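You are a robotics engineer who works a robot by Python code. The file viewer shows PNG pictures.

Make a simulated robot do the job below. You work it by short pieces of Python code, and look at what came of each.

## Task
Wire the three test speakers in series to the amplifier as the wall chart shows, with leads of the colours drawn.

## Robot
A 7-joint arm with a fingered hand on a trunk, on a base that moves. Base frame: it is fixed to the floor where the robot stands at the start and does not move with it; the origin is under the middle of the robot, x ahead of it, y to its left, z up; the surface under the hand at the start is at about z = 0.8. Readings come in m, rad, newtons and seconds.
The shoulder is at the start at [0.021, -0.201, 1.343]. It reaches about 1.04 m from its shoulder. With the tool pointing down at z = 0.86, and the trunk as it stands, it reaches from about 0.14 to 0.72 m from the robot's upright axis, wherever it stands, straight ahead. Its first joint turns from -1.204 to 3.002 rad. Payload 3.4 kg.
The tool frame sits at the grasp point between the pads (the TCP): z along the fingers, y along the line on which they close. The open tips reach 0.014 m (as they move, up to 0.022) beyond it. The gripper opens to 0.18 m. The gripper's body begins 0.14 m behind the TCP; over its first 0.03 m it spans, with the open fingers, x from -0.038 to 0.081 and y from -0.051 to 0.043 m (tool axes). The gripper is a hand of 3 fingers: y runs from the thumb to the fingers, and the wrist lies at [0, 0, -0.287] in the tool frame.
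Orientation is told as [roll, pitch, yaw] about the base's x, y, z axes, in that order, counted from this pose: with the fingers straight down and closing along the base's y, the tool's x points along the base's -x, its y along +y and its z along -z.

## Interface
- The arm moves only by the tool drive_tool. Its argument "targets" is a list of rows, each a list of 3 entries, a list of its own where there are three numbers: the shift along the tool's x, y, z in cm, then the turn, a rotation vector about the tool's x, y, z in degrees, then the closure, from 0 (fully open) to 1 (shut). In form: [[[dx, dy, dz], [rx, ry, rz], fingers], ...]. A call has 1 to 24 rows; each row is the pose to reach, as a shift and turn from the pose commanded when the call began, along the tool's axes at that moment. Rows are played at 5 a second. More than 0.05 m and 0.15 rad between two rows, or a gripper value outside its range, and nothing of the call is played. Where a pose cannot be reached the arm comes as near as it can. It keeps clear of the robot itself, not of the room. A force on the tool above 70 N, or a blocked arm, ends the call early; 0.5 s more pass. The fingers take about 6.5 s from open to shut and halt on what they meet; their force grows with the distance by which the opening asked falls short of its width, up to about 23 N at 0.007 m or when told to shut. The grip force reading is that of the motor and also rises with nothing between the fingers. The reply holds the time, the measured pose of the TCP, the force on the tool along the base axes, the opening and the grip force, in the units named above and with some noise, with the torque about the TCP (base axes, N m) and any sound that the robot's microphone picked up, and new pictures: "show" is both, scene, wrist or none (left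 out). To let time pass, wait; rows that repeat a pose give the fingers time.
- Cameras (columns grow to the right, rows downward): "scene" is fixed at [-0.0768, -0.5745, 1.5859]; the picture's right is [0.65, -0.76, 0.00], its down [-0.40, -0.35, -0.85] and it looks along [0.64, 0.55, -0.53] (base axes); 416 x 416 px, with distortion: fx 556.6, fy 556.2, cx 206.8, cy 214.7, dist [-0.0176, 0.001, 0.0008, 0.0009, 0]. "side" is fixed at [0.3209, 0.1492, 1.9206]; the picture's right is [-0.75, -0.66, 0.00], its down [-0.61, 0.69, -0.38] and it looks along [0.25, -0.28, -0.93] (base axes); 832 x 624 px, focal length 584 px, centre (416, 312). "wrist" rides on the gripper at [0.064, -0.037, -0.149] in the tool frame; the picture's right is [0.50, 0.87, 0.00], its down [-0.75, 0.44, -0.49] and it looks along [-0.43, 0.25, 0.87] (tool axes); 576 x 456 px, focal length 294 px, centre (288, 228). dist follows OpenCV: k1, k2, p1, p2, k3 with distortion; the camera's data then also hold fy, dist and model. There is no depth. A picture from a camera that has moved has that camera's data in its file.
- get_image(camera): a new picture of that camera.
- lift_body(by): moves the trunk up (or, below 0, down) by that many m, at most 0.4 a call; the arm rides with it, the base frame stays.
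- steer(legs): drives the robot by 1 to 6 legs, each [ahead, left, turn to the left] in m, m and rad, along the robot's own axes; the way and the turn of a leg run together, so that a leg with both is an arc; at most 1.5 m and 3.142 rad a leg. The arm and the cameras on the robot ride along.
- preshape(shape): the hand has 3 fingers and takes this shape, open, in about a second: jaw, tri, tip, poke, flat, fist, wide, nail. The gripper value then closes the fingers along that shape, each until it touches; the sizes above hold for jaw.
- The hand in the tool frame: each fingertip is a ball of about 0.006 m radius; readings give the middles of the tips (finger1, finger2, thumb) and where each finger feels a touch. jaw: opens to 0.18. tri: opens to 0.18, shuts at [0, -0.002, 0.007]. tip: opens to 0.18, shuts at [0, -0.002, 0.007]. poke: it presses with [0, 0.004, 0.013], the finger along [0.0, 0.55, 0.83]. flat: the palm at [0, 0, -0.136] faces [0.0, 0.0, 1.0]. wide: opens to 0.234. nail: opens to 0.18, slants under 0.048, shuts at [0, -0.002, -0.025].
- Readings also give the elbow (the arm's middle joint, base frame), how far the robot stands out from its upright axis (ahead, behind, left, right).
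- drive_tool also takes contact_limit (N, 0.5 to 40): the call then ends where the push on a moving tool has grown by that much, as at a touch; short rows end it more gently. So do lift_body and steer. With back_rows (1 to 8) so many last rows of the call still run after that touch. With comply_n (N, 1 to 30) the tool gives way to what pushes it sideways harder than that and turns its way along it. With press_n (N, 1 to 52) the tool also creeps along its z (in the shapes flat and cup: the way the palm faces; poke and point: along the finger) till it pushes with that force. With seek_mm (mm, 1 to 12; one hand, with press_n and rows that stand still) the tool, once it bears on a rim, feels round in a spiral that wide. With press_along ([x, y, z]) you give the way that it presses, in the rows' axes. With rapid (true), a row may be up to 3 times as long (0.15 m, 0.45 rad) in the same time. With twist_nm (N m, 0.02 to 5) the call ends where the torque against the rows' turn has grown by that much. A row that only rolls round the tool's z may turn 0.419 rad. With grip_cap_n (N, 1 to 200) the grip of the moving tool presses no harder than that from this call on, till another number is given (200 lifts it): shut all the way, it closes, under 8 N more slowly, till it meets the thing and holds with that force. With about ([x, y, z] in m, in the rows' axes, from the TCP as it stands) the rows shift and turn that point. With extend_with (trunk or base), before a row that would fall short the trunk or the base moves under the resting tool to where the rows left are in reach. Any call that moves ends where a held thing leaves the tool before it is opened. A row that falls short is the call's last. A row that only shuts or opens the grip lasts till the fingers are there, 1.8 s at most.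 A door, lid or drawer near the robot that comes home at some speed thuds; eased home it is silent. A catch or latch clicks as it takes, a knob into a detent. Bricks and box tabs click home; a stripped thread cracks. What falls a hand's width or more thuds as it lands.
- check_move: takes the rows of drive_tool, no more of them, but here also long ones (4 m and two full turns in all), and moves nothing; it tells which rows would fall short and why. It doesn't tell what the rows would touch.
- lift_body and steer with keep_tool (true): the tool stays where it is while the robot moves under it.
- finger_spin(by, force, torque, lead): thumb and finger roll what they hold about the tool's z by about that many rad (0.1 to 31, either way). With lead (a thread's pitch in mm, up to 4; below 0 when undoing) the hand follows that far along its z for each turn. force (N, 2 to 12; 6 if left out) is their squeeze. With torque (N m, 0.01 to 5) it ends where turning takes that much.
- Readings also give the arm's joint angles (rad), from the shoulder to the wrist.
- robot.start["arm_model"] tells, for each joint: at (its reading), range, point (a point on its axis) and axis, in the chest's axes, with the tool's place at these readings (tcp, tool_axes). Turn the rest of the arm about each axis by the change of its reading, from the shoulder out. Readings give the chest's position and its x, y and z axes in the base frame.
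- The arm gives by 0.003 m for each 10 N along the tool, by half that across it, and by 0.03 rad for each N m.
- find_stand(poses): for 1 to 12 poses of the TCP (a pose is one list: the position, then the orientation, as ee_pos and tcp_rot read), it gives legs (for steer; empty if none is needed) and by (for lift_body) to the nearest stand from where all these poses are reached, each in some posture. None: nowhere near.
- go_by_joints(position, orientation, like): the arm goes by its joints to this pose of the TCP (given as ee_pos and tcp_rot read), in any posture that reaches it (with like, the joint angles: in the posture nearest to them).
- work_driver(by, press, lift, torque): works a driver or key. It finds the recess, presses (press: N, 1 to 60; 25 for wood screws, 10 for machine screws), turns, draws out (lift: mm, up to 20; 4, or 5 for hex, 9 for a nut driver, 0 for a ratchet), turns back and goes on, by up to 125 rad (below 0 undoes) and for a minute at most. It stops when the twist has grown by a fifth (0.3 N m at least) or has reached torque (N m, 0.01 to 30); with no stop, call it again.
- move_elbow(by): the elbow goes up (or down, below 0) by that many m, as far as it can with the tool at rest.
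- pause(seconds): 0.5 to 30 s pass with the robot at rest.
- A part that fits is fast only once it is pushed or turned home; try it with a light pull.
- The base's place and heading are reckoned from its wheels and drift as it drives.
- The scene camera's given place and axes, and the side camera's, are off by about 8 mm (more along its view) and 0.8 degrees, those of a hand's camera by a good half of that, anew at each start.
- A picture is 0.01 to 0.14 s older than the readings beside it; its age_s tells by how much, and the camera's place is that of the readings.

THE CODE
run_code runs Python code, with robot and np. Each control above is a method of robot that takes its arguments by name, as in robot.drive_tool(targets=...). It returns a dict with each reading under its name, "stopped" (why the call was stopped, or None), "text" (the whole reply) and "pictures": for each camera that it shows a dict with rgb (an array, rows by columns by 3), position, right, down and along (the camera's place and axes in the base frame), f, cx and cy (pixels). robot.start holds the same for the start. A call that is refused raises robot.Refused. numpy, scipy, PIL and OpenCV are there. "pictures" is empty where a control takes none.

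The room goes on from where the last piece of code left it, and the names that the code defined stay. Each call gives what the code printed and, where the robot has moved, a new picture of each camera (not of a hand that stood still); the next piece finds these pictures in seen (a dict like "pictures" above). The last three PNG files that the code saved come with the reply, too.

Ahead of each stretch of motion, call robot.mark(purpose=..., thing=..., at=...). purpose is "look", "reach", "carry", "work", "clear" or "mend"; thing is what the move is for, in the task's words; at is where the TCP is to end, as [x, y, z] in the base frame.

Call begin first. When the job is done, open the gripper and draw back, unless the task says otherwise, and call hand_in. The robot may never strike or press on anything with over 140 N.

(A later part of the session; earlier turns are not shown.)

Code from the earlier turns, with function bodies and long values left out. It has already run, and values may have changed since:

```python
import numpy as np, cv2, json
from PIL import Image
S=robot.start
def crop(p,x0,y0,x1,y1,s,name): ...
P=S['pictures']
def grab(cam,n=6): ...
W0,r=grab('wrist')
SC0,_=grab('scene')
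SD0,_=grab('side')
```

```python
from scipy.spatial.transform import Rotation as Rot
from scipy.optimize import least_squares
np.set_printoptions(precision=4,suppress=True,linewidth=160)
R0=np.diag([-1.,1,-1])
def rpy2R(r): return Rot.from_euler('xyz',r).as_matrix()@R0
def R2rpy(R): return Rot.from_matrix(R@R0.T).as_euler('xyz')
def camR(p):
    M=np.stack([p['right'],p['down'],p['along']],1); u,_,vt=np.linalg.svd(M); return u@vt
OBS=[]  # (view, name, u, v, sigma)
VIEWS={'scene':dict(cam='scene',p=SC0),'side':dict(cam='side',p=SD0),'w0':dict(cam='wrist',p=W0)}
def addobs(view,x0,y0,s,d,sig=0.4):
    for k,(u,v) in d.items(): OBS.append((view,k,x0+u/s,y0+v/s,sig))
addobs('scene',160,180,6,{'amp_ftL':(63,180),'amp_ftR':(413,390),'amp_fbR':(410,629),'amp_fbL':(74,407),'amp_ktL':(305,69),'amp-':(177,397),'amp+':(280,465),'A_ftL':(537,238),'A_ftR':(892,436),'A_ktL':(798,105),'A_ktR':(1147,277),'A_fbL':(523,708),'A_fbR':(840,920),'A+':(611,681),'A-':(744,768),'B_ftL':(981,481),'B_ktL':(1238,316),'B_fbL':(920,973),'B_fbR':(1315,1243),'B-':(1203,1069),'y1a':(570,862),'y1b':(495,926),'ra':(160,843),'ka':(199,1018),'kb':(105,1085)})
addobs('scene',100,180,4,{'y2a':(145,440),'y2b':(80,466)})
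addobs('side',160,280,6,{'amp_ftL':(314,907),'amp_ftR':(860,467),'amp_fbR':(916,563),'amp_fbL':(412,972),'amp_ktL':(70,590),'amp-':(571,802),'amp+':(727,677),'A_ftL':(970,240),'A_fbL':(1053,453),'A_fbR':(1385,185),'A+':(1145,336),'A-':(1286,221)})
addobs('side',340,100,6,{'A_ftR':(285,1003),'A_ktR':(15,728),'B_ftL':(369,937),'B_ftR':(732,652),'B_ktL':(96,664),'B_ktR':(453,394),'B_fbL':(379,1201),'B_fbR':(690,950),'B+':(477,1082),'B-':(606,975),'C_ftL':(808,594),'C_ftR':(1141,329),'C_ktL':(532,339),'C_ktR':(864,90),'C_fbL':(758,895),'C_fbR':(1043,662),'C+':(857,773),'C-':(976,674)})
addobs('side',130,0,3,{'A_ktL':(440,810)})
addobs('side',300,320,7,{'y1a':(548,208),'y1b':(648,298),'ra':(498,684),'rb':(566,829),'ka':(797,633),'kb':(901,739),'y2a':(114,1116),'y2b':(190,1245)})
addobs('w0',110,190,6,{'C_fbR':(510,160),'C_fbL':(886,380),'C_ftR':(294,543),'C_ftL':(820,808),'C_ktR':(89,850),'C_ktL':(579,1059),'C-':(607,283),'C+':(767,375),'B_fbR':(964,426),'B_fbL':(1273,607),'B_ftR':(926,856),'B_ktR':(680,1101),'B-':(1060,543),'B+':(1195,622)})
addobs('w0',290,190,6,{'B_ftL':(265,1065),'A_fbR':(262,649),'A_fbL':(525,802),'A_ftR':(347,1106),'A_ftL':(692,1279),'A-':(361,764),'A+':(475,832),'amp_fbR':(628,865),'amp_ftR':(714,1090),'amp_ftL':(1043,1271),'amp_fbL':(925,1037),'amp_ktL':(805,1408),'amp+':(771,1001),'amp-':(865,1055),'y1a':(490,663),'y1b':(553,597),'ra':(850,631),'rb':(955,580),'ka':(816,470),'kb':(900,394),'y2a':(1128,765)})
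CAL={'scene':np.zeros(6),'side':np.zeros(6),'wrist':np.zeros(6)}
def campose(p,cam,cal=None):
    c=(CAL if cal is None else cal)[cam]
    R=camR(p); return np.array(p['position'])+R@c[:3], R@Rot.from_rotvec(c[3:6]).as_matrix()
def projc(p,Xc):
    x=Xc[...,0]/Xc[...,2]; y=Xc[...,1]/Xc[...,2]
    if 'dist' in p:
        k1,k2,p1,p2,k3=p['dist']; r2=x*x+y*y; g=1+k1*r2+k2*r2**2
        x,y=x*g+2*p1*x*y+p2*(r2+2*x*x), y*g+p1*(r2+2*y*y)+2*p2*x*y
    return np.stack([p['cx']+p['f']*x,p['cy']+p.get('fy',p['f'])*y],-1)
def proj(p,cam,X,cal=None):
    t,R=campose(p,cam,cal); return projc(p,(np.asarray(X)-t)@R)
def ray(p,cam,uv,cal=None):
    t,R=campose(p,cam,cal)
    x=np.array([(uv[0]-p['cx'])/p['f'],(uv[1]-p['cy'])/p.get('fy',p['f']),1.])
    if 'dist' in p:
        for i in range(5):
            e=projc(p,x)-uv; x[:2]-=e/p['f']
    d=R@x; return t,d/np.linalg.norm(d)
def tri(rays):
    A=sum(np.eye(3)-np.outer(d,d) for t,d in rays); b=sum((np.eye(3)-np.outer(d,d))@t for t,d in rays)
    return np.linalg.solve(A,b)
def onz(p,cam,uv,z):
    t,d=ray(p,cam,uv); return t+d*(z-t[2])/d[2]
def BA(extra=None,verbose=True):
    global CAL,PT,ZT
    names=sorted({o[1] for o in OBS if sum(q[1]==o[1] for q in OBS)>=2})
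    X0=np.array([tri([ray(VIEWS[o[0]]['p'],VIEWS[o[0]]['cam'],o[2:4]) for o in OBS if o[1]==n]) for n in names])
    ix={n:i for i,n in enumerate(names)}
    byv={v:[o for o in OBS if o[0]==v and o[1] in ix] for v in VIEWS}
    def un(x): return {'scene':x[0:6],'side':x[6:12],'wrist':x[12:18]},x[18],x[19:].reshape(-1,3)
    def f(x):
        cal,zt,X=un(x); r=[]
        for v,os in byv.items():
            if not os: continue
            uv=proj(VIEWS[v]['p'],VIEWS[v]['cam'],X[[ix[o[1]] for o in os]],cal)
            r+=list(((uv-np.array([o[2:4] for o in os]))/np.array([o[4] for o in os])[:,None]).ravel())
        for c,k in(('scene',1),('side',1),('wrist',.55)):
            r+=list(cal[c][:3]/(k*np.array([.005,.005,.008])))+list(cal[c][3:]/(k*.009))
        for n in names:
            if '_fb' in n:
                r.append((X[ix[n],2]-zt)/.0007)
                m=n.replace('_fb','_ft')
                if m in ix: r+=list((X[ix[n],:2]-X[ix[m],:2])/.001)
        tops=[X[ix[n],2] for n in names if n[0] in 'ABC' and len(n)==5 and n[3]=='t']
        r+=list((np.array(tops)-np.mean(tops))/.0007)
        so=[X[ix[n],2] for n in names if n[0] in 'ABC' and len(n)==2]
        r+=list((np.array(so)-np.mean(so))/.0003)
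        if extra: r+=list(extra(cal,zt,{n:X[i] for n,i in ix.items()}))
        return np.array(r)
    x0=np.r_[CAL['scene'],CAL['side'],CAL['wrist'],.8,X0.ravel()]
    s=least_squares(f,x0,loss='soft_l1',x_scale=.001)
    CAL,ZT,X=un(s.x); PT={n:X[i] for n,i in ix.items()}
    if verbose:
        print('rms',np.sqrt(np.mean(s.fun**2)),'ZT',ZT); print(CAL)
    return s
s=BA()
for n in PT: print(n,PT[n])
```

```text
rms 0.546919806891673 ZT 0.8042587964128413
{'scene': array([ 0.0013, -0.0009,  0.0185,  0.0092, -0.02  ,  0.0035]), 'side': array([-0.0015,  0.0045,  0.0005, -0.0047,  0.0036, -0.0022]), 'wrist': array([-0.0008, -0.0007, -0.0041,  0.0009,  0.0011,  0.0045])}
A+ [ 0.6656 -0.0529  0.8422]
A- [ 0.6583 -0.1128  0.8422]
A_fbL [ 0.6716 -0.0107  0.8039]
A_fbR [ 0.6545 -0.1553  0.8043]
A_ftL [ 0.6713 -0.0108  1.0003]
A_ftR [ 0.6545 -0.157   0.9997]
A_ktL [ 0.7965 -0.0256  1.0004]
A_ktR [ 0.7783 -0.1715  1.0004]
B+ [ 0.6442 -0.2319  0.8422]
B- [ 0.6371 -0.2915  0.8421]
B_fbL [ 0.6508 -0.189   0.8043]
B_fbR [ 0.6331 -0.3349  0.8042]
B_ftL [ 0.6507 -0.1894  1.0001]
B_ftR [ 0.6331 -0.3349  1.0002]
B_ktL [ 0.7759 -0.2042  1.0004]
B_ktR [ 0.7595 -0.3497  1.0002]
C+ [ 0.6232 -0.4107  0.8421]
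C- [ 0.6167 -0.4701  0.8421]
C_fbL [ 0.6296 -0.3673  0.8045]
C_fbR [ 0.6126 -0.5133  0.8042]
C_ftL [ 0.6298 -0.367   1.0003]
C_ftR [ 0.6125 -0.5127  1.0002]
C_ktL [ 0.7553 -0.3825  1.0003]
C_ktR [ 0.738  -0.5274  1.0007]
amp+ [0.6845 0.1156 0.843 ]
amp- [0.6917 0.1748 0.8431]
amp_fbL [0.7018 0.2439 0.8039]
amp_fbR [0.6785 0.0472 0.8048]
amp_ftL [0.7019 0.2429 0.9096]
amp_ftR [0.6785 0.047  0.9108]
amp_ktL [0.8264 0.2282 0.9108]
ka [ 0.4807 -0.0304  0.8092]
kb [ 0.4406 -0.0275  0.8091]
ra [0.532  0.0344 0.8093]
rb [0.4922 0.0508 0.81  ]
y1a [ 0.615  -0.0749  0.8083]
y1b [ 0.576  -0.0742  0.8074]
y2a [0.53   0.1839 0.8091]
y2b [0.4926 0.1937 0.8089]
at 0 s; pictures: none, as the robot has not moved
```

```python
crop(SD0,580,80,790,280,6,'a.png')
crop(SC0,290,200,416,416,6,'b.png')
def sidept(u,v,z=0.810): return onz(SD0,'side',(300+u/7,320+v/7),z)
PL={'y1a':[(548,208),(590,165),(680,72)],'y1b':[(648,298),(692,252),(782,162)],'ra':[(498,684),(558,657),(676,598)],'rb':[(566,829),(622,796),(742,727)],'ka':[(797,633),(843,590),(937,500)],'kb':[(901,739),(946,694),(1040,603)],'y2a':[(114,1116),(174,1076),(292,995)],'y2b':[(190,1245),(250,1206),(370,1125)]}
for k,v in PL.items():
    a,b,c=[sidept(*q) for q in v]; d=a-c
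    print(k,a,b,c,'pin',np.linalg.norm(a-b).round(4),'rest',np.linalg.norm(c-b).round(4),'yaw',np.degrees(np.arctan2(d[1],d[0])).round(1))
def topview(p,cam,z=0.808,x0=.3,x1=.85,y0=-.65,y1=.35,res=.0007,name='c.png'):
    ys=np.arange(y1,y0,-res); xs=np.arange(x1,x0,-res)
    Y,X=np.meshgrid(ys,xs); uv=proj(p,cam,np.stack([X,Y,np.full_like(X,z)],-1)).astype(np.float32)-.5
    im=cv2.remap(p['rgb'],uv[...,0],uv[...,1],cv2.INTER_CUBIC)
    for x in np.arange(np.ceil(x0*10)/10,x1,.1):
        j=int((x1-x)/res); cv2.line(im,(0,j),(25,j),(0,0,255),1); cv2.putText(im,'%.1f'%x,(28,j+4),0,.5,(0,0,255),1)
    for y in np.arange(np.ceil(y0*10)/10,y1,.1):
        i=int((y1-y)/res); cv2.line(im,(i,0),(i,25),(0,0,255),1); cv2.putText(im,'%.1f'%y,(i-15,40),0,.5,(0,0,255),1)
        for x in np.arange(np.ceil(x0*10)/10,x1,.1): cv2.drawMarker(im,(i,int((x1-x)/res)),(0,0,255),0,6)
    Image.fromarray(im).save(name)
topview(SD0,'side')
```

```text
y1a [ 0.6147 -0.0746  0.81  ] [ 0.6145 -0.092   0.81  ] [ 0.6142 -0.1301  0.81  ] pin 0.0174 rest 0.0381 yaw 89.5
y1b [ 0.5754 -0.0737  0.81  ] [ 0.5752 -0.092   0.81  ] [ 0.574  -0.1291  0.81  ] pin 0.0183 rest 0.0371 yaw 88.5
ra [0.5323 0.0344 0.81  ] [0.5251 0.0181 0.81  ] [ 0.5119 -0.0153  0.81  ] pin 0.0178 rest 0.0359 yaw 67.7
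rb [0.4918 0.0509 0.81  ] [0.4865 0.0344 0.81  ] [ 0.4747 -0.0009  0.81  ] pin 0.0173 rest 0.0372 yaw 71.7
ka [ 0.4806 -0.0301  0.81  ] [ 0.479  -0.0474  0.81  ] [ 0.4762 -0.0836  0.81  ] pin 0.0174 rest 0.0364 yaw 85.3
kb [ 0.4403 -0.027   0.81  ] [ 0.4391 -0.0444  0.81  ] [ 0.4362 -0.0805  0.81  ] pin 0.0174 rest 0.0362 yaw 85.6
y2a [0.5299 0.184  0.81  ] [0.5253 0.1663 0.81  ] [0.5166 0.1309 0.81  ] pin 0.0182 rest 0.0365 yaw 75.9
y2b [0.4922 0.1938 0.81  ] [0.4874 0.1766 0.81  ] [0.4781 0.1413 0.81  ] pin 0.0179 rest 0.0365 yaw 74.9
at 0 s; pictures: a.png, b.png, c.png
```

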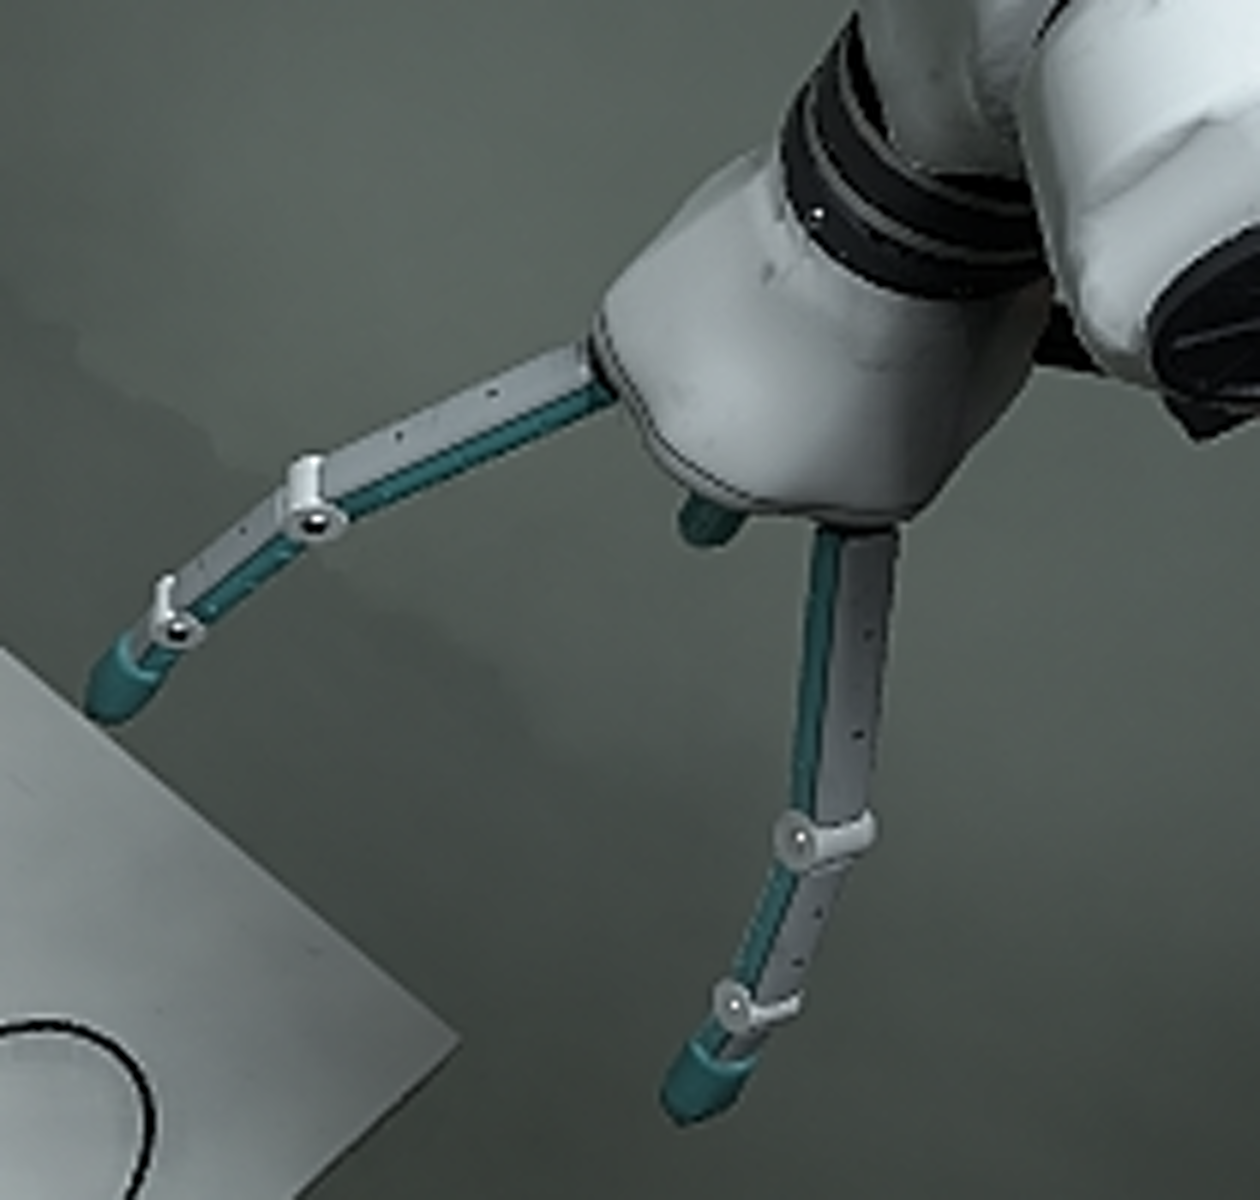

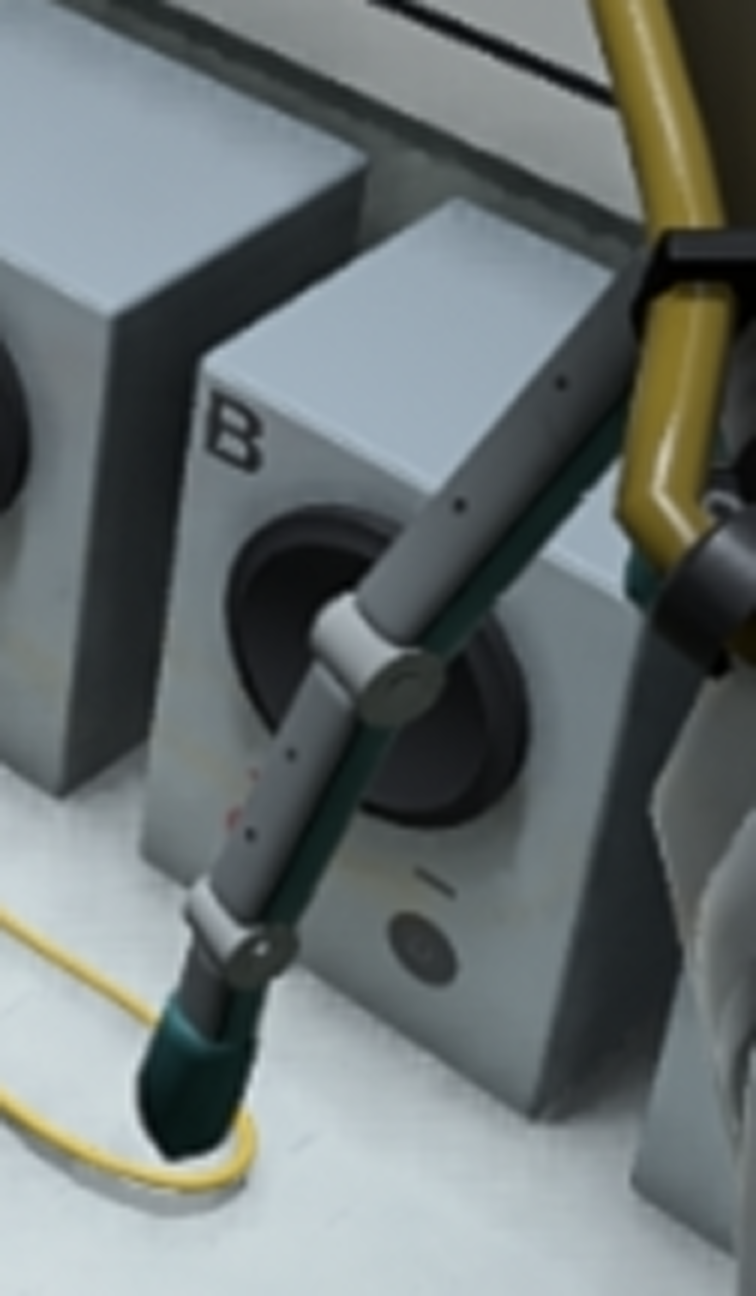

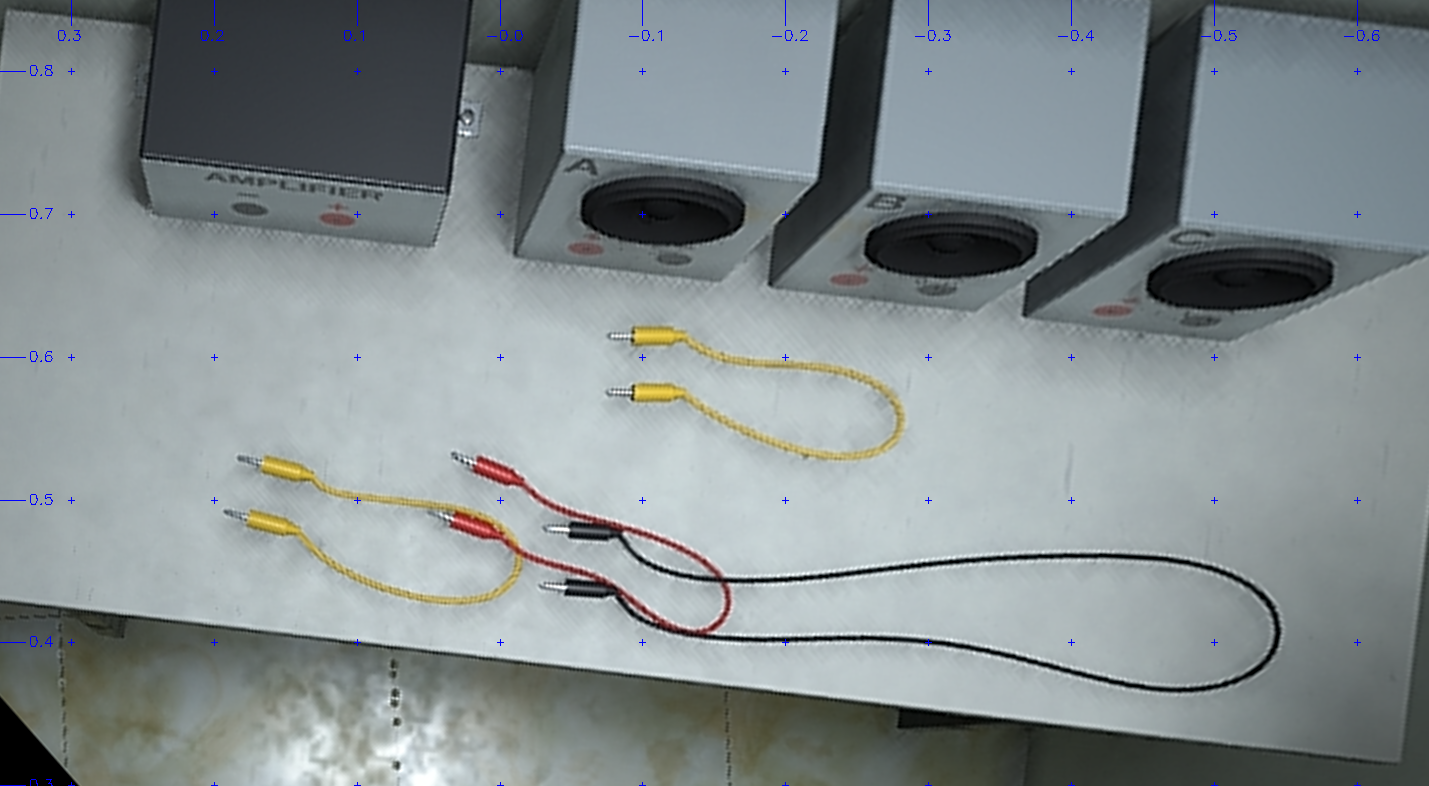

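```python
T0=np.array(S['ee_pos']); RT0=rpy2R(S['tcp_rot'])
def onplane(p,cam,uv,P0,n):
    t,d=ray(p,cam,uv); return t+d*((P0-t)@n)/(d@n)
for nm,sg,pts,(p,cam,x0,y0) in (('f2',-1,[(600,368),(310,492),(172,608),(98,718)],(SD0,'side',580,80)),('f1',1,[(858,530),(828,835),(757,1005),(690,1120)],(SD0,'side',580,80)),('f1',1,[(640,330),(378,660),(240,930),(178,1155)],(SC0,'scene',290,200))):
    e=RT0@np.array([sg*.866,.5,0]); n=np.cross(e,RT0[:,2])
    Q=[]
    for u,v in pts:
        X=onplane(p,cam,(x0+u/6,y0+v/6),T0,n)-T0; Q.append([X@e,X@RT0[:,2]])
    Q=np.array(Q); print(nm,cam,Q.tolist(),np.linalg.norm(np.diff(Q,axis=0),axis=1))
AM=S['arm_model']
def fk(q,chest=None,cax=None,all=False):
    pts=np.array(AM['point']); ax=np.array(AM['axis']); R=np.eye(3); t=np.zeros(3); P=[]
    for i in range(7):
        Ri=Rot.from_rotvec(ax[i]/np.linalg.norm(ax[i])*(q[i]-AM['at'][i])).as_matrix()
        P.append(R@pts[i]+t)
        t=R@(pts[i]-Ri@pts[i])+t; R=R@Ri
    tcp=R@np.array(AM['tcp'])+t; Rt=R@np.array(AM['tool_axes']).T
    c=np.array(S['chest position'] if chest is None else chest); C=np.array(S['chest axes'] if cax is None else cax).T
    if all: return C@tcp+c,C@Rt,np.array([C@p+c for p in P])
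    return C@tcp+c,C@Rt
print(fk(S['joint angles']))
print(robot.check_move(targets=[[[-20,30,30],[0,0,0],0.8]])['text'])
```

```text
f2 side [[0.03240670233828465, -0.13403926131813518], [0.07507199146748364, -0.07918255671504883], [0.09102324576364183, -0.028893589210578392], [0.09462116990114465, 0.020506941585011654]] [0.0695 0.0528 0.0495]
f1 side [[0.039898559336261664, -0.13809431902653693], [0.0814177768181194, -0.08209658472629579], [0.09716743917783684, -0.031950096857697126], [0.10543515453988152, 0.011573540480889878]] [0.0697 0.0526 0.0443]
f1 scene [[0.042018395259179095, -0.13116415392536476], [0.076196878751142, -0.08111262982547542], [0.0928491330900064, -0.03280142364434414], [0.0982794411792984, 0.014522552028990447]] [0.0606 0.0511 0.0476]
(array([ 0.3544, -0.4426,  1.178 ]), array([[-1.    , -0.0005,  0.0003],
       [-0.0005,  1.    , -0.0074],
       [-0.0003, -0.0074, -1.    ]]))
every row is in reach
fingertips at the last pose, as now bent (base frame): [[0.471, -0.101, 0.867], [0.637, -0.101, 0.867], [0.554, -0.245, 0.867]]
at 0 s; pictures: scene, wrist, side
```

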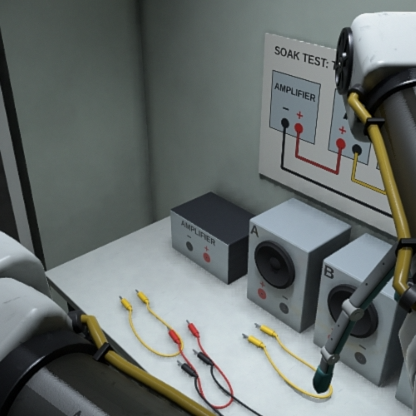

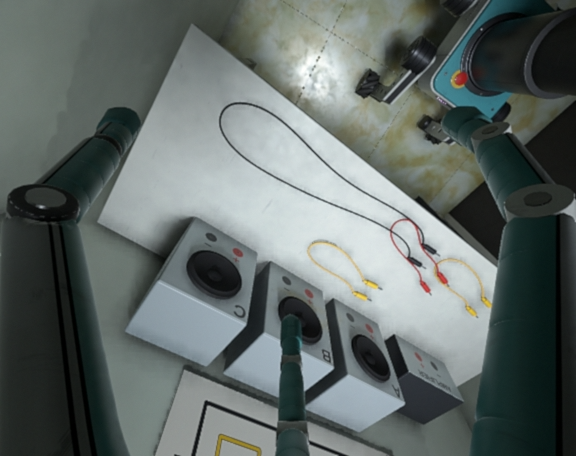

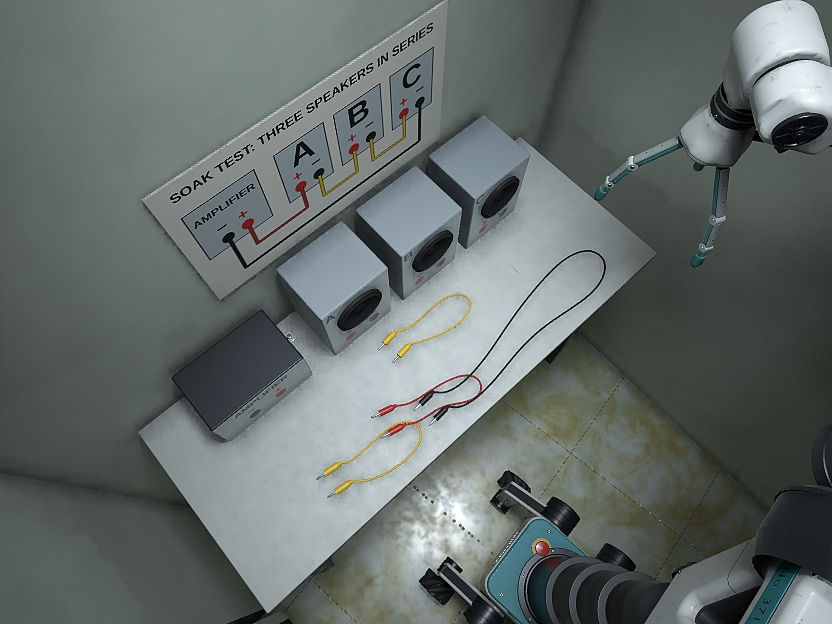

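```python
from scipy.spatial.transform import Slerp
UP=np.array([0,0,1.]); E1=np.array([np.sqrt(3)/2,.5,0]); EZ=np.array([0,0,1.])
def Gt(th):
    th=np.radians(th); a=np.cos(th)*E1+np.sin(th)*EZ; u=np.sin(th)*E1-np.cos(th)*EZ
    return np.stack([a,np.cross(u,a),u],1)
def hd(psi): return np.array([np.cos(np.radians(psi)),np.sin(np.radians(psi)),0])
def Rg(psi,th):
    a=hd(psi); return np.stack([a,np.cross(UP,a),UP],1)@Gt(th).T
def pinch_t(r=.0139): return -.5*r*E1+.007*EZ
LAST=S
def cur(): return np.array(LAST['ee_pos']),rpy2R(LAST['tcp_rot'])
def mkrows(poses,base=None):
    p0,Rb=base if base is not None else CMD
    return [[(Rb.T@(p-p0)*100).tolist(),np.degrees(Rot.from_matrix(Rb.T@R).as_rotvec()).tolist(),float(c)] for p,R,c in poses]
CMD=(np.array([.3545,-.4495,1.174]),rpy2R([0,0,0]))
so=np.array([PT[k] for k in('amp-','amp+','A+','A-','B+','B-','C+','C-')])
k=np.polyfit(so[:,1],so[:,0],1); PSI=-np.degrees(np.arctan(k[0])); print('PSI',PSI,so[:,0]-np.polyval(k,so[:,1]))
PP={}
for k,v in PL.items():
    a,b,c=[sidept(*q) for q in v]; d=(a-c)/np.linalg.norm(a-c); PP[k]=(a-d*.040,np.degrees(np.arctan2(d[1],d[0])))
for pk,sk in(('y1b','B-'),('ka','C-'),('kb','amp-'),('y2b','A-'),('ra','A+')):
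    R1=Rg(PP[pk][1],58); p1=PP[pk][0]-R1@pinch_t()
    R2=Rg(PSI,58); p2=PT[sk]-hd(PSI)*.022-R2@pinch_t()
    r=robot.check_move(targets=mkrows([(p1+UP*.06,R1,.8),(p1,R1,.8),(p1+UP*.06,R1,.8),(p2-hd(PSI)*.06,R2,.8),(p2,R2,.8)]))
    print(pk,sk,r['text'])
print({k:v for k,v in r.items() if k!='pictures'})
crop(SD0,660,0,832,180,6,'a.png')
```

```text
PSI -6.654135489728405 [-0.     -0.0003  0.0004  0.0002 -0.0001 -0.0002 -0.0002  0.0002]
y1b B- every row is in reach
fingertips at the last pose, as now bent (base frame): [[0.669, -0.295, 0.929], [0.584, -0.369, 0.808], [0.603, -0.204, 0.807]]
ka C- every row is in reach
fingertips at the last pose, as now bent (base frame): [[0.649, -0.474, 0.93], [0.563, -0.547, 0.808], [0.583, -0.382, 0.807]]
kb amp- every row is in reach
fingertips at the last pose, as now bent (base frame): [[0.724, 0.171, 0.93], [0.638, 0.097, 0.808], [0.657, 0.262, 0.808]]
y2b A- every row is in reach
fingertips at the last pose, as now bent (base frame): [[0.69, -0.116, 0.929], [0.605, -0.19, 0.807], [0.624, -0.025, 0.807]]
ra A+ every row is in reach
fingertips at the last pose, as now bent (base frame): [[0.698, -0.057, 0.929], [0.612, -0.13, 0.807], [0.631, 0.035, 0.807]]
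{'stopped': None, 'text': 'every row is in reach\nfingertips at the last pose, as now bent (base frame): [[0.698, -0.057, 0.929], [0.612, -0.13, 0.807], [0.631, 0.035, 0.807]]', 'every row is in reach': '', 'fingertips at the last pose, as now bent (base frame)': [[0.698, -0.057, 0.929], [0.612, -0.13, 0.807], [0.631, 0.035, 0.807]]}
at 0 s; pictures: scene, wrist, side, a.png
```

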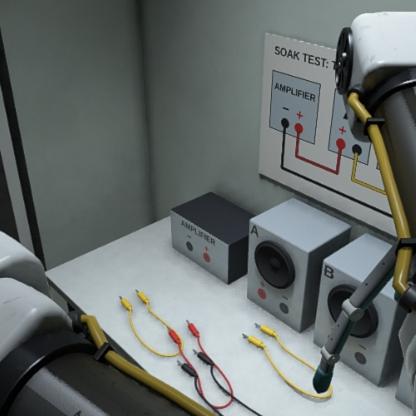

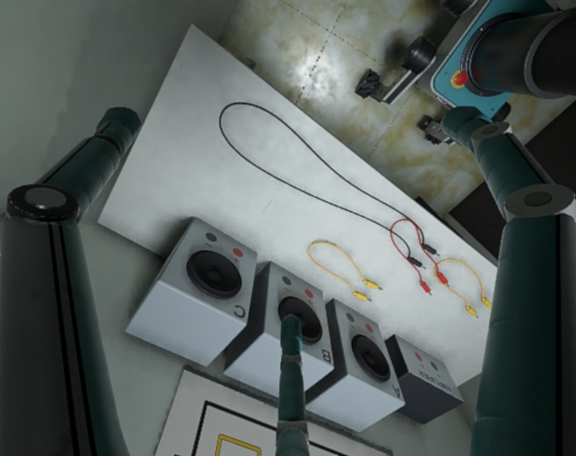

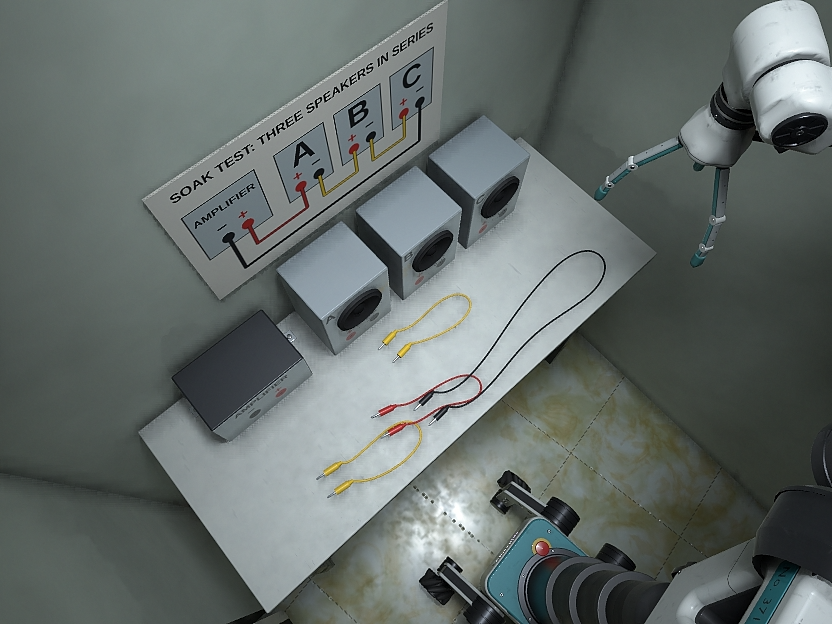

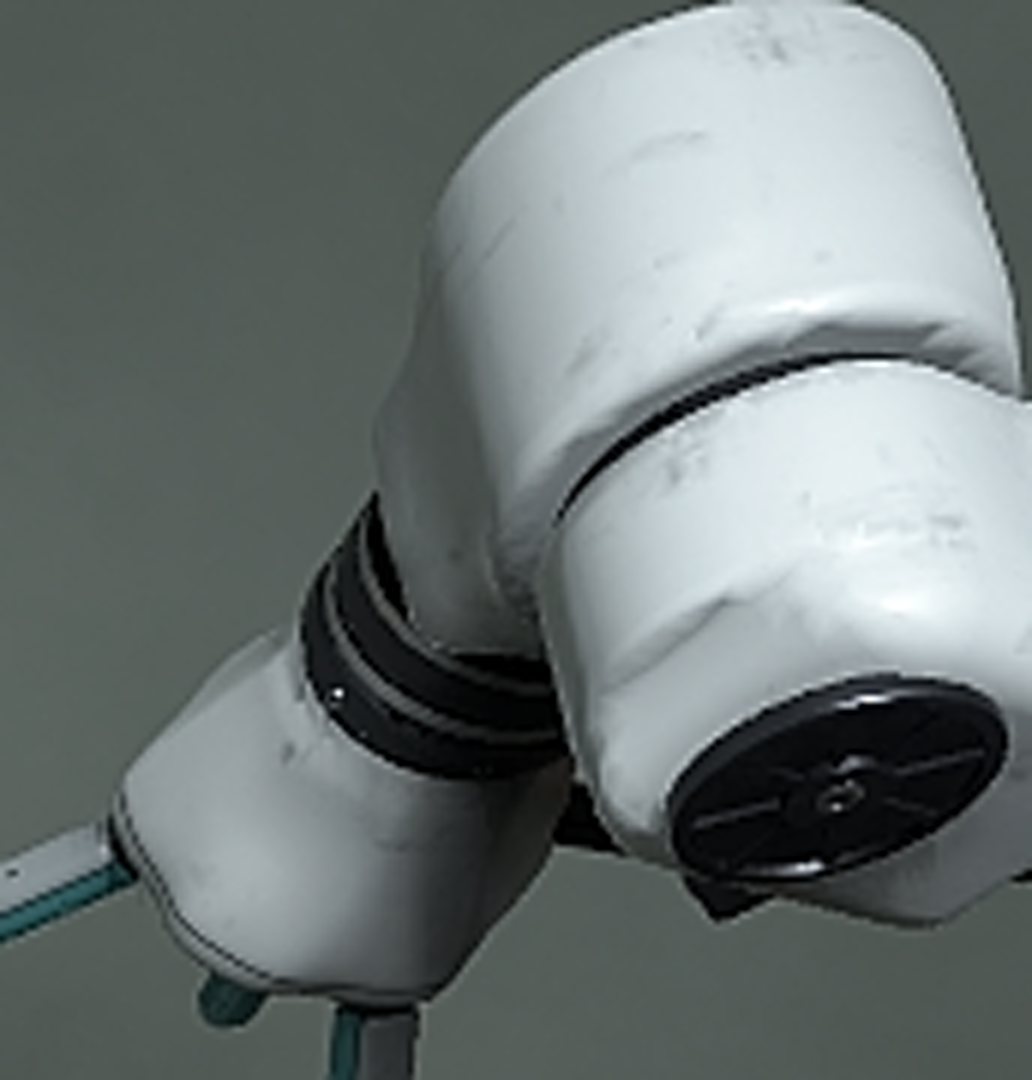

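```python
LOG=[]
def ease(t): return t*t*(3-2*t)
def bez(P,t):
    P=[np.array(p,float) for p in P]
    while len(P)>1: P=[a*(1-t)+b*t for a,b in zip(P[:-1],P[1:])]
    return P[0]
CL=0.0
def path(ctrl,R1,c1=None,n=None,rspan=(0,1),cspan=(0,1),start=None,vmax=.04,wmax=.13):
    p0,Ra,c0=start if start is not None else (CMD[0],CMD[1],CL)
    c1=c0 if c1 is None else c1
    sl=Slerp([0,1],Rot.from_matrix([Ra,R1]))
    for m in ([n] if n else range(3,80)):
        out=[]
        for i in range(1,m+1):
            t=i/m; tr=np.clip((t-rspan[0])/(rspan[1]-rspan[0]),0,1); tc=np.clip((t-cspan[0])/(cspan[1]-cspan[0]),0,1)
            out.append((bez([p0]+list(ctrl),ease(t)),sl(ease(tr)).as_matrix(),c0+(c1-c0)*tc))
        q=[(p0,Ra,c0)]+out
        if n or all(np.linalg.norm(a[0]-b[0])<vmax and Rot.from_matrix(a[1].T@b[1]).magnitude()<wmax for a,b in zip(q[:-1],q[1:])): return out
def brief(r):
    skip=('pictures','text','chest axes','stands out','shape','trunk travel left (down, up)','chest position')
    print({k:v for k,v in r.items() if k not in skip})
def go(poses,quiet=False,**kw):
    global CMD,LAST,CL
    for i in range(0,len(poses),24):
        ch=poses[i:i+24]
        r=robot.drive_tool(targets=mkrows(ch),**kw); LAST=r; LOG.append(r)
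        CL=ch[-1][2]
        if r['stopped']:
            CMD=(np.array(r['ee_pos']),ch[-1][1] if Rot.from_matrix(ch[-1][1].T@CMD[1]).magnitude()<1e-4 else rpy2R(r['tcp_rot'])); break
        CMD=(ch[-1][0],ch[-1][1])
    if not quiet:
        brief(r); print('meas-cmd mm',(np.array(r['ee_pos'])-CMD[0])*1000,'deg',np.degrees(Rot.from_matrix(rpy2R(r['tcp_rot'])@CMD[1].T).as_rotvec()))
    return r
def clo(r): return 1-(2*r-.012)/.18
TH=56
R1=Rg(83,TH); pg=PP['y1b'][0]-R1@pinch_t()
ph=pg+UP*.055-hd(83)*.025
robot.mark(purpose='reach',thing='yellow lead, first plug',at=pg.tolist())
r=go(path([ph+UP*.1-hd(60)*.08,ph],R1,clo(.022),n=24))
W1,_=grab('wrist',4); SD1,_=grab('side',4); SC1,_=grab('scene',4)
crop(W1,0,0,576,456,2.5,'a.png')
```

```text
{'stopped': None, 'clock': 6.2, 'ee_pos': [0.5709, -0.1412, 0.8727], 'tcp_rot': [0.634, 0.802, -0.897], 'contact_force': [0.1, 0.6, 0.5], 'torque': [-0.02, 0.0, -0.02], 'gripper_width': 0.0328, 'gripper_force': 0.0, 'fingertips': [[0.0187, 0.0112, 0.0066], [-0.0191, 0.0106, 0.0077], [0.0005, -0.0215, 0.0068]], 'joint angles': [0.976, 0.935, -1.356, 1.503, 2.257, -0.829, -0.377], 'elbow': [0.2358, -0.4945, 1.2073], "joints allow a turn about the tool's z of": [3.665, -2.793], 'robot x, y, heading': [-0.0005, 0.0007, 0.0]}
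meas-cmd mm [-0.2215 -0.7803 -1.9762] deg [-0.0471  0.1614 -0.1492]
at 6 s; pictures: scene, wrist, side, a.png
```

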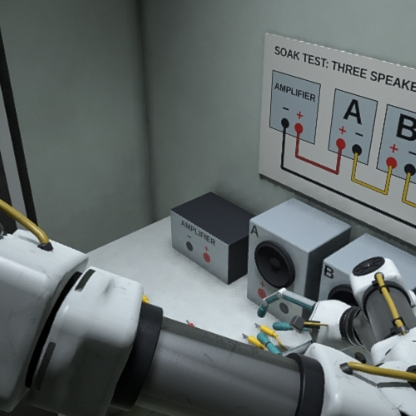

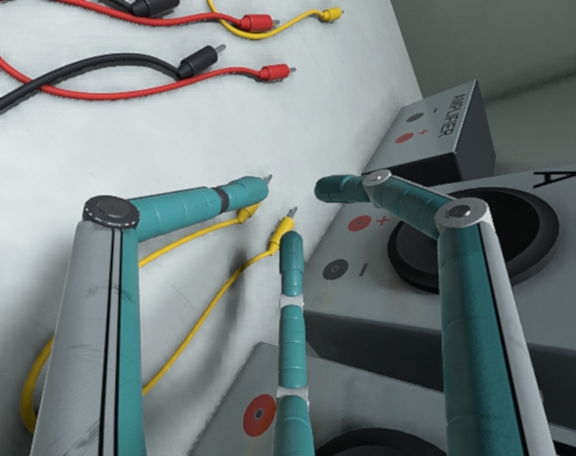

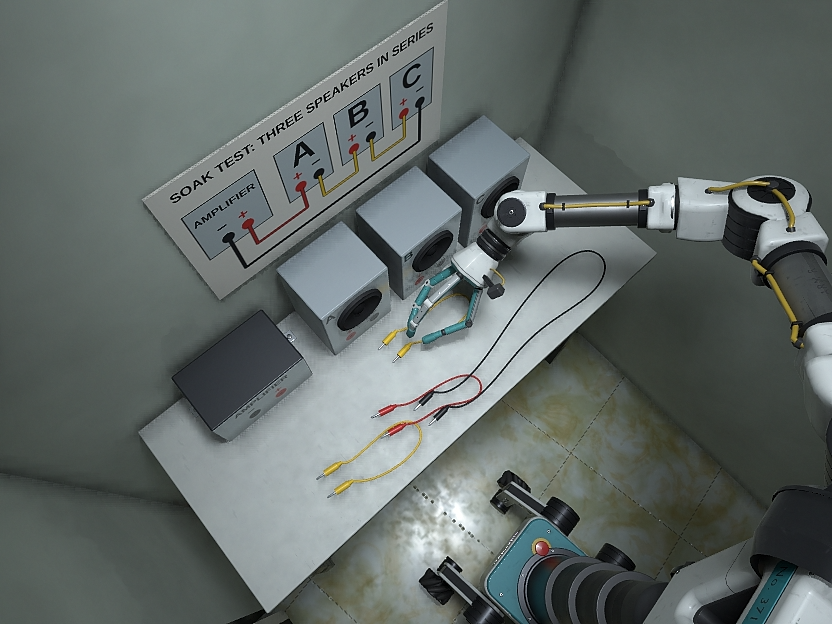

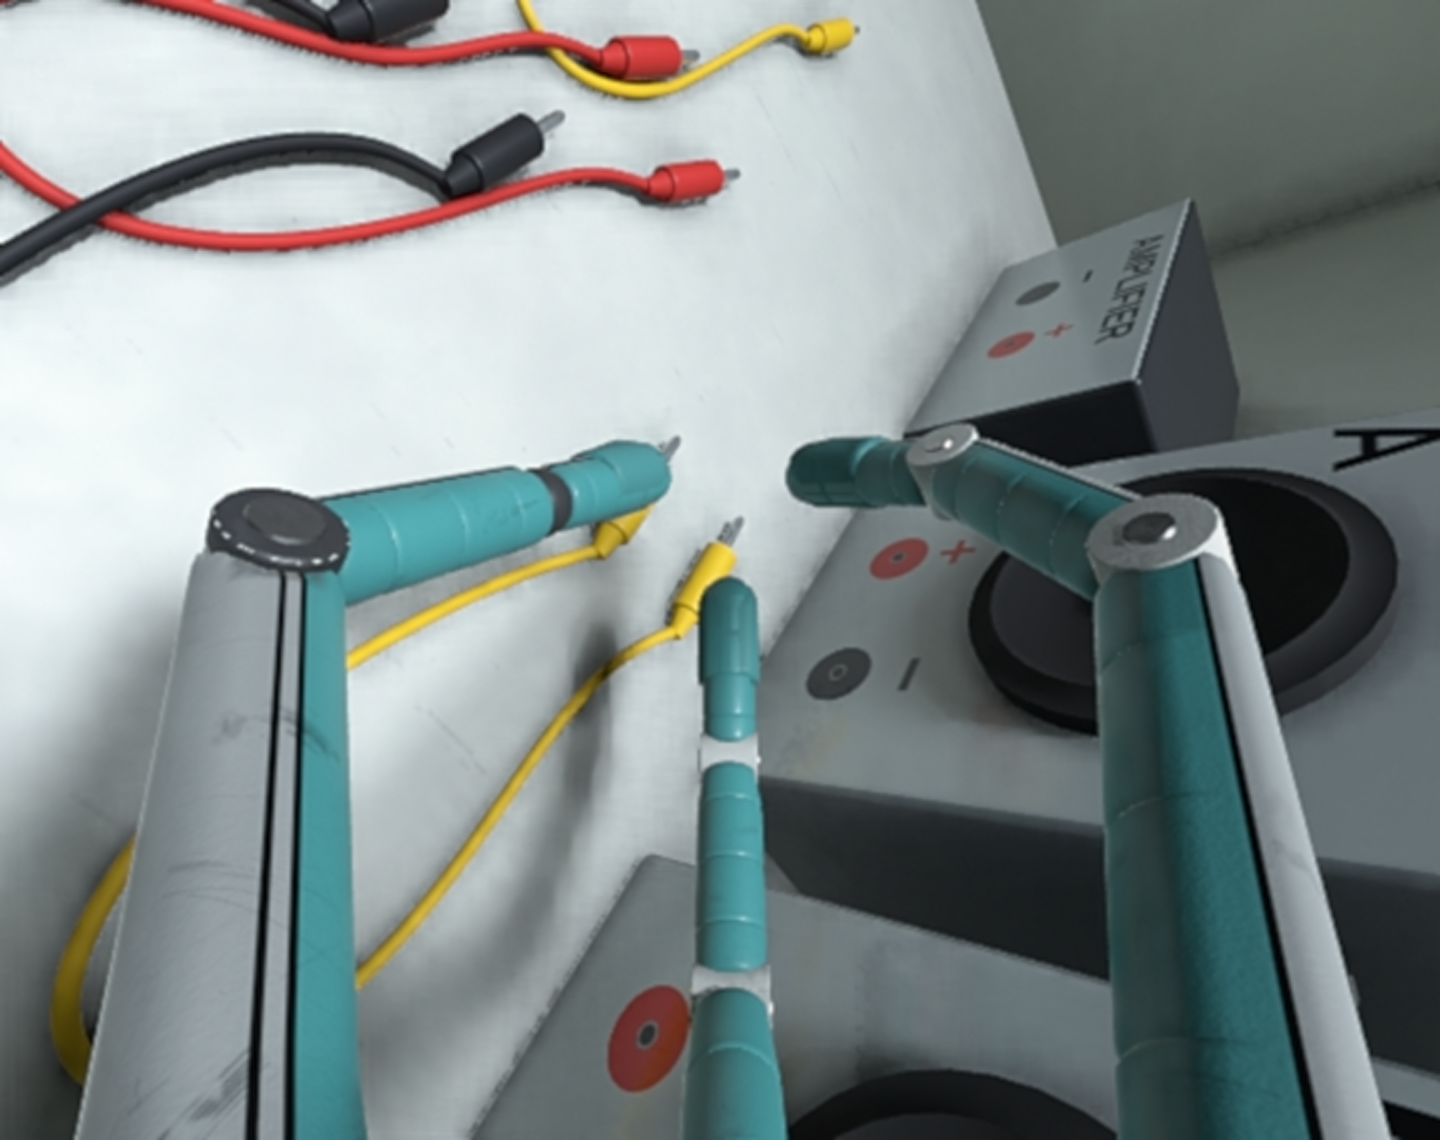

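```python
def marks(p,cam,x0,y0,x1,y1,s,name,pts=(),circ=()):
    c=cv2.resize(np.ascontiguousarray(p['rgb'][y0:y1,x0:x1]),None,fx=s,fy=s,interpolation=cv2.INTER_CUBIC)
    for X in pts:
        u=(proj(p,cam,X)-[x0,y0])*s
        if np.all(np.abs(u)<1e4): cv2.drawMarker(c,(int(u[0]),int(u[1])),(255,0,255),0,9)
    for X,rad in circ:
        t,R=campose(p,cam); u=(proj(p,cam,X)-[x0,y0])*s; cv2.circle(c,(int(u[0]),int(u[1])),int(rad*p['f']/((X-t)@R[:,2])*s),(255,0,255),1)
    Image.fromarray(c).save(name)
def tipsW(r=None):
    r=r or LAST; return np.array(r['ee_pos'])+np.array(r['fingertips'])@rpy2R(r['tcp_rot']).T
print({a:b for a,b in W1.items() if a not in('rgb','f32')})
for Wx,rr in((W0,S),(W1,LAST)):
    Rr=rpy2R(rr['tcp_rot']); print(Rr.T@(Wx['position']-np.array(rr['ee_pos'])), (Rr.T@camR(Wx)).T.round(4).tolist())
for i in range(3): print(robot.get_image(camera='wrist')['pictures']['wrist']['position'])
print(seen['wrist']['position'])
crop(W1,220,160,380,300,9,'a.png')
crop(W1,160,0,360,100,7,'b.png')
marks(SD1,'side',370,240,520,380,8,'c.png',circ=[(x,.006) for x in tipsW()])
```

```text
{'position': array([ 0.4951, -0.2347,  0.9873]), 'right': array([0.5584, 0.419 , 0.716 ]), 'down': array([ 0.6656, -0.7415, -0.0853]), 'along': array([ 0.4952,  0.5242, -0.6928]), 'f': 293.8, 'cx': 288.0, 'cy': 228.0, 'age_s': 0.014}
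[ 0.0627 -0.0359 -0.1481] [[0.4991, 0.8665, -0.0004], [-0.7548, 0.4346, -0.4913], [-0.4256, 0.2456, 0.871]]
[ 0.0645 -0.0366 -0.1488] [[0.5, 0.866, 0.0001], [-0.7529, 0.4347, -0.4942], [-0.428, 0.247, 0.8694]]
[ 0.4951 -0.2347  0.9873]
[ 0.4951 -0.2347  0.9873]
[ 0.4951 -0.2347  0.9873]
[ 0.4951 -0.2347  0.9873]
at 6 s; pictures: a.png, b.png, c.png
```

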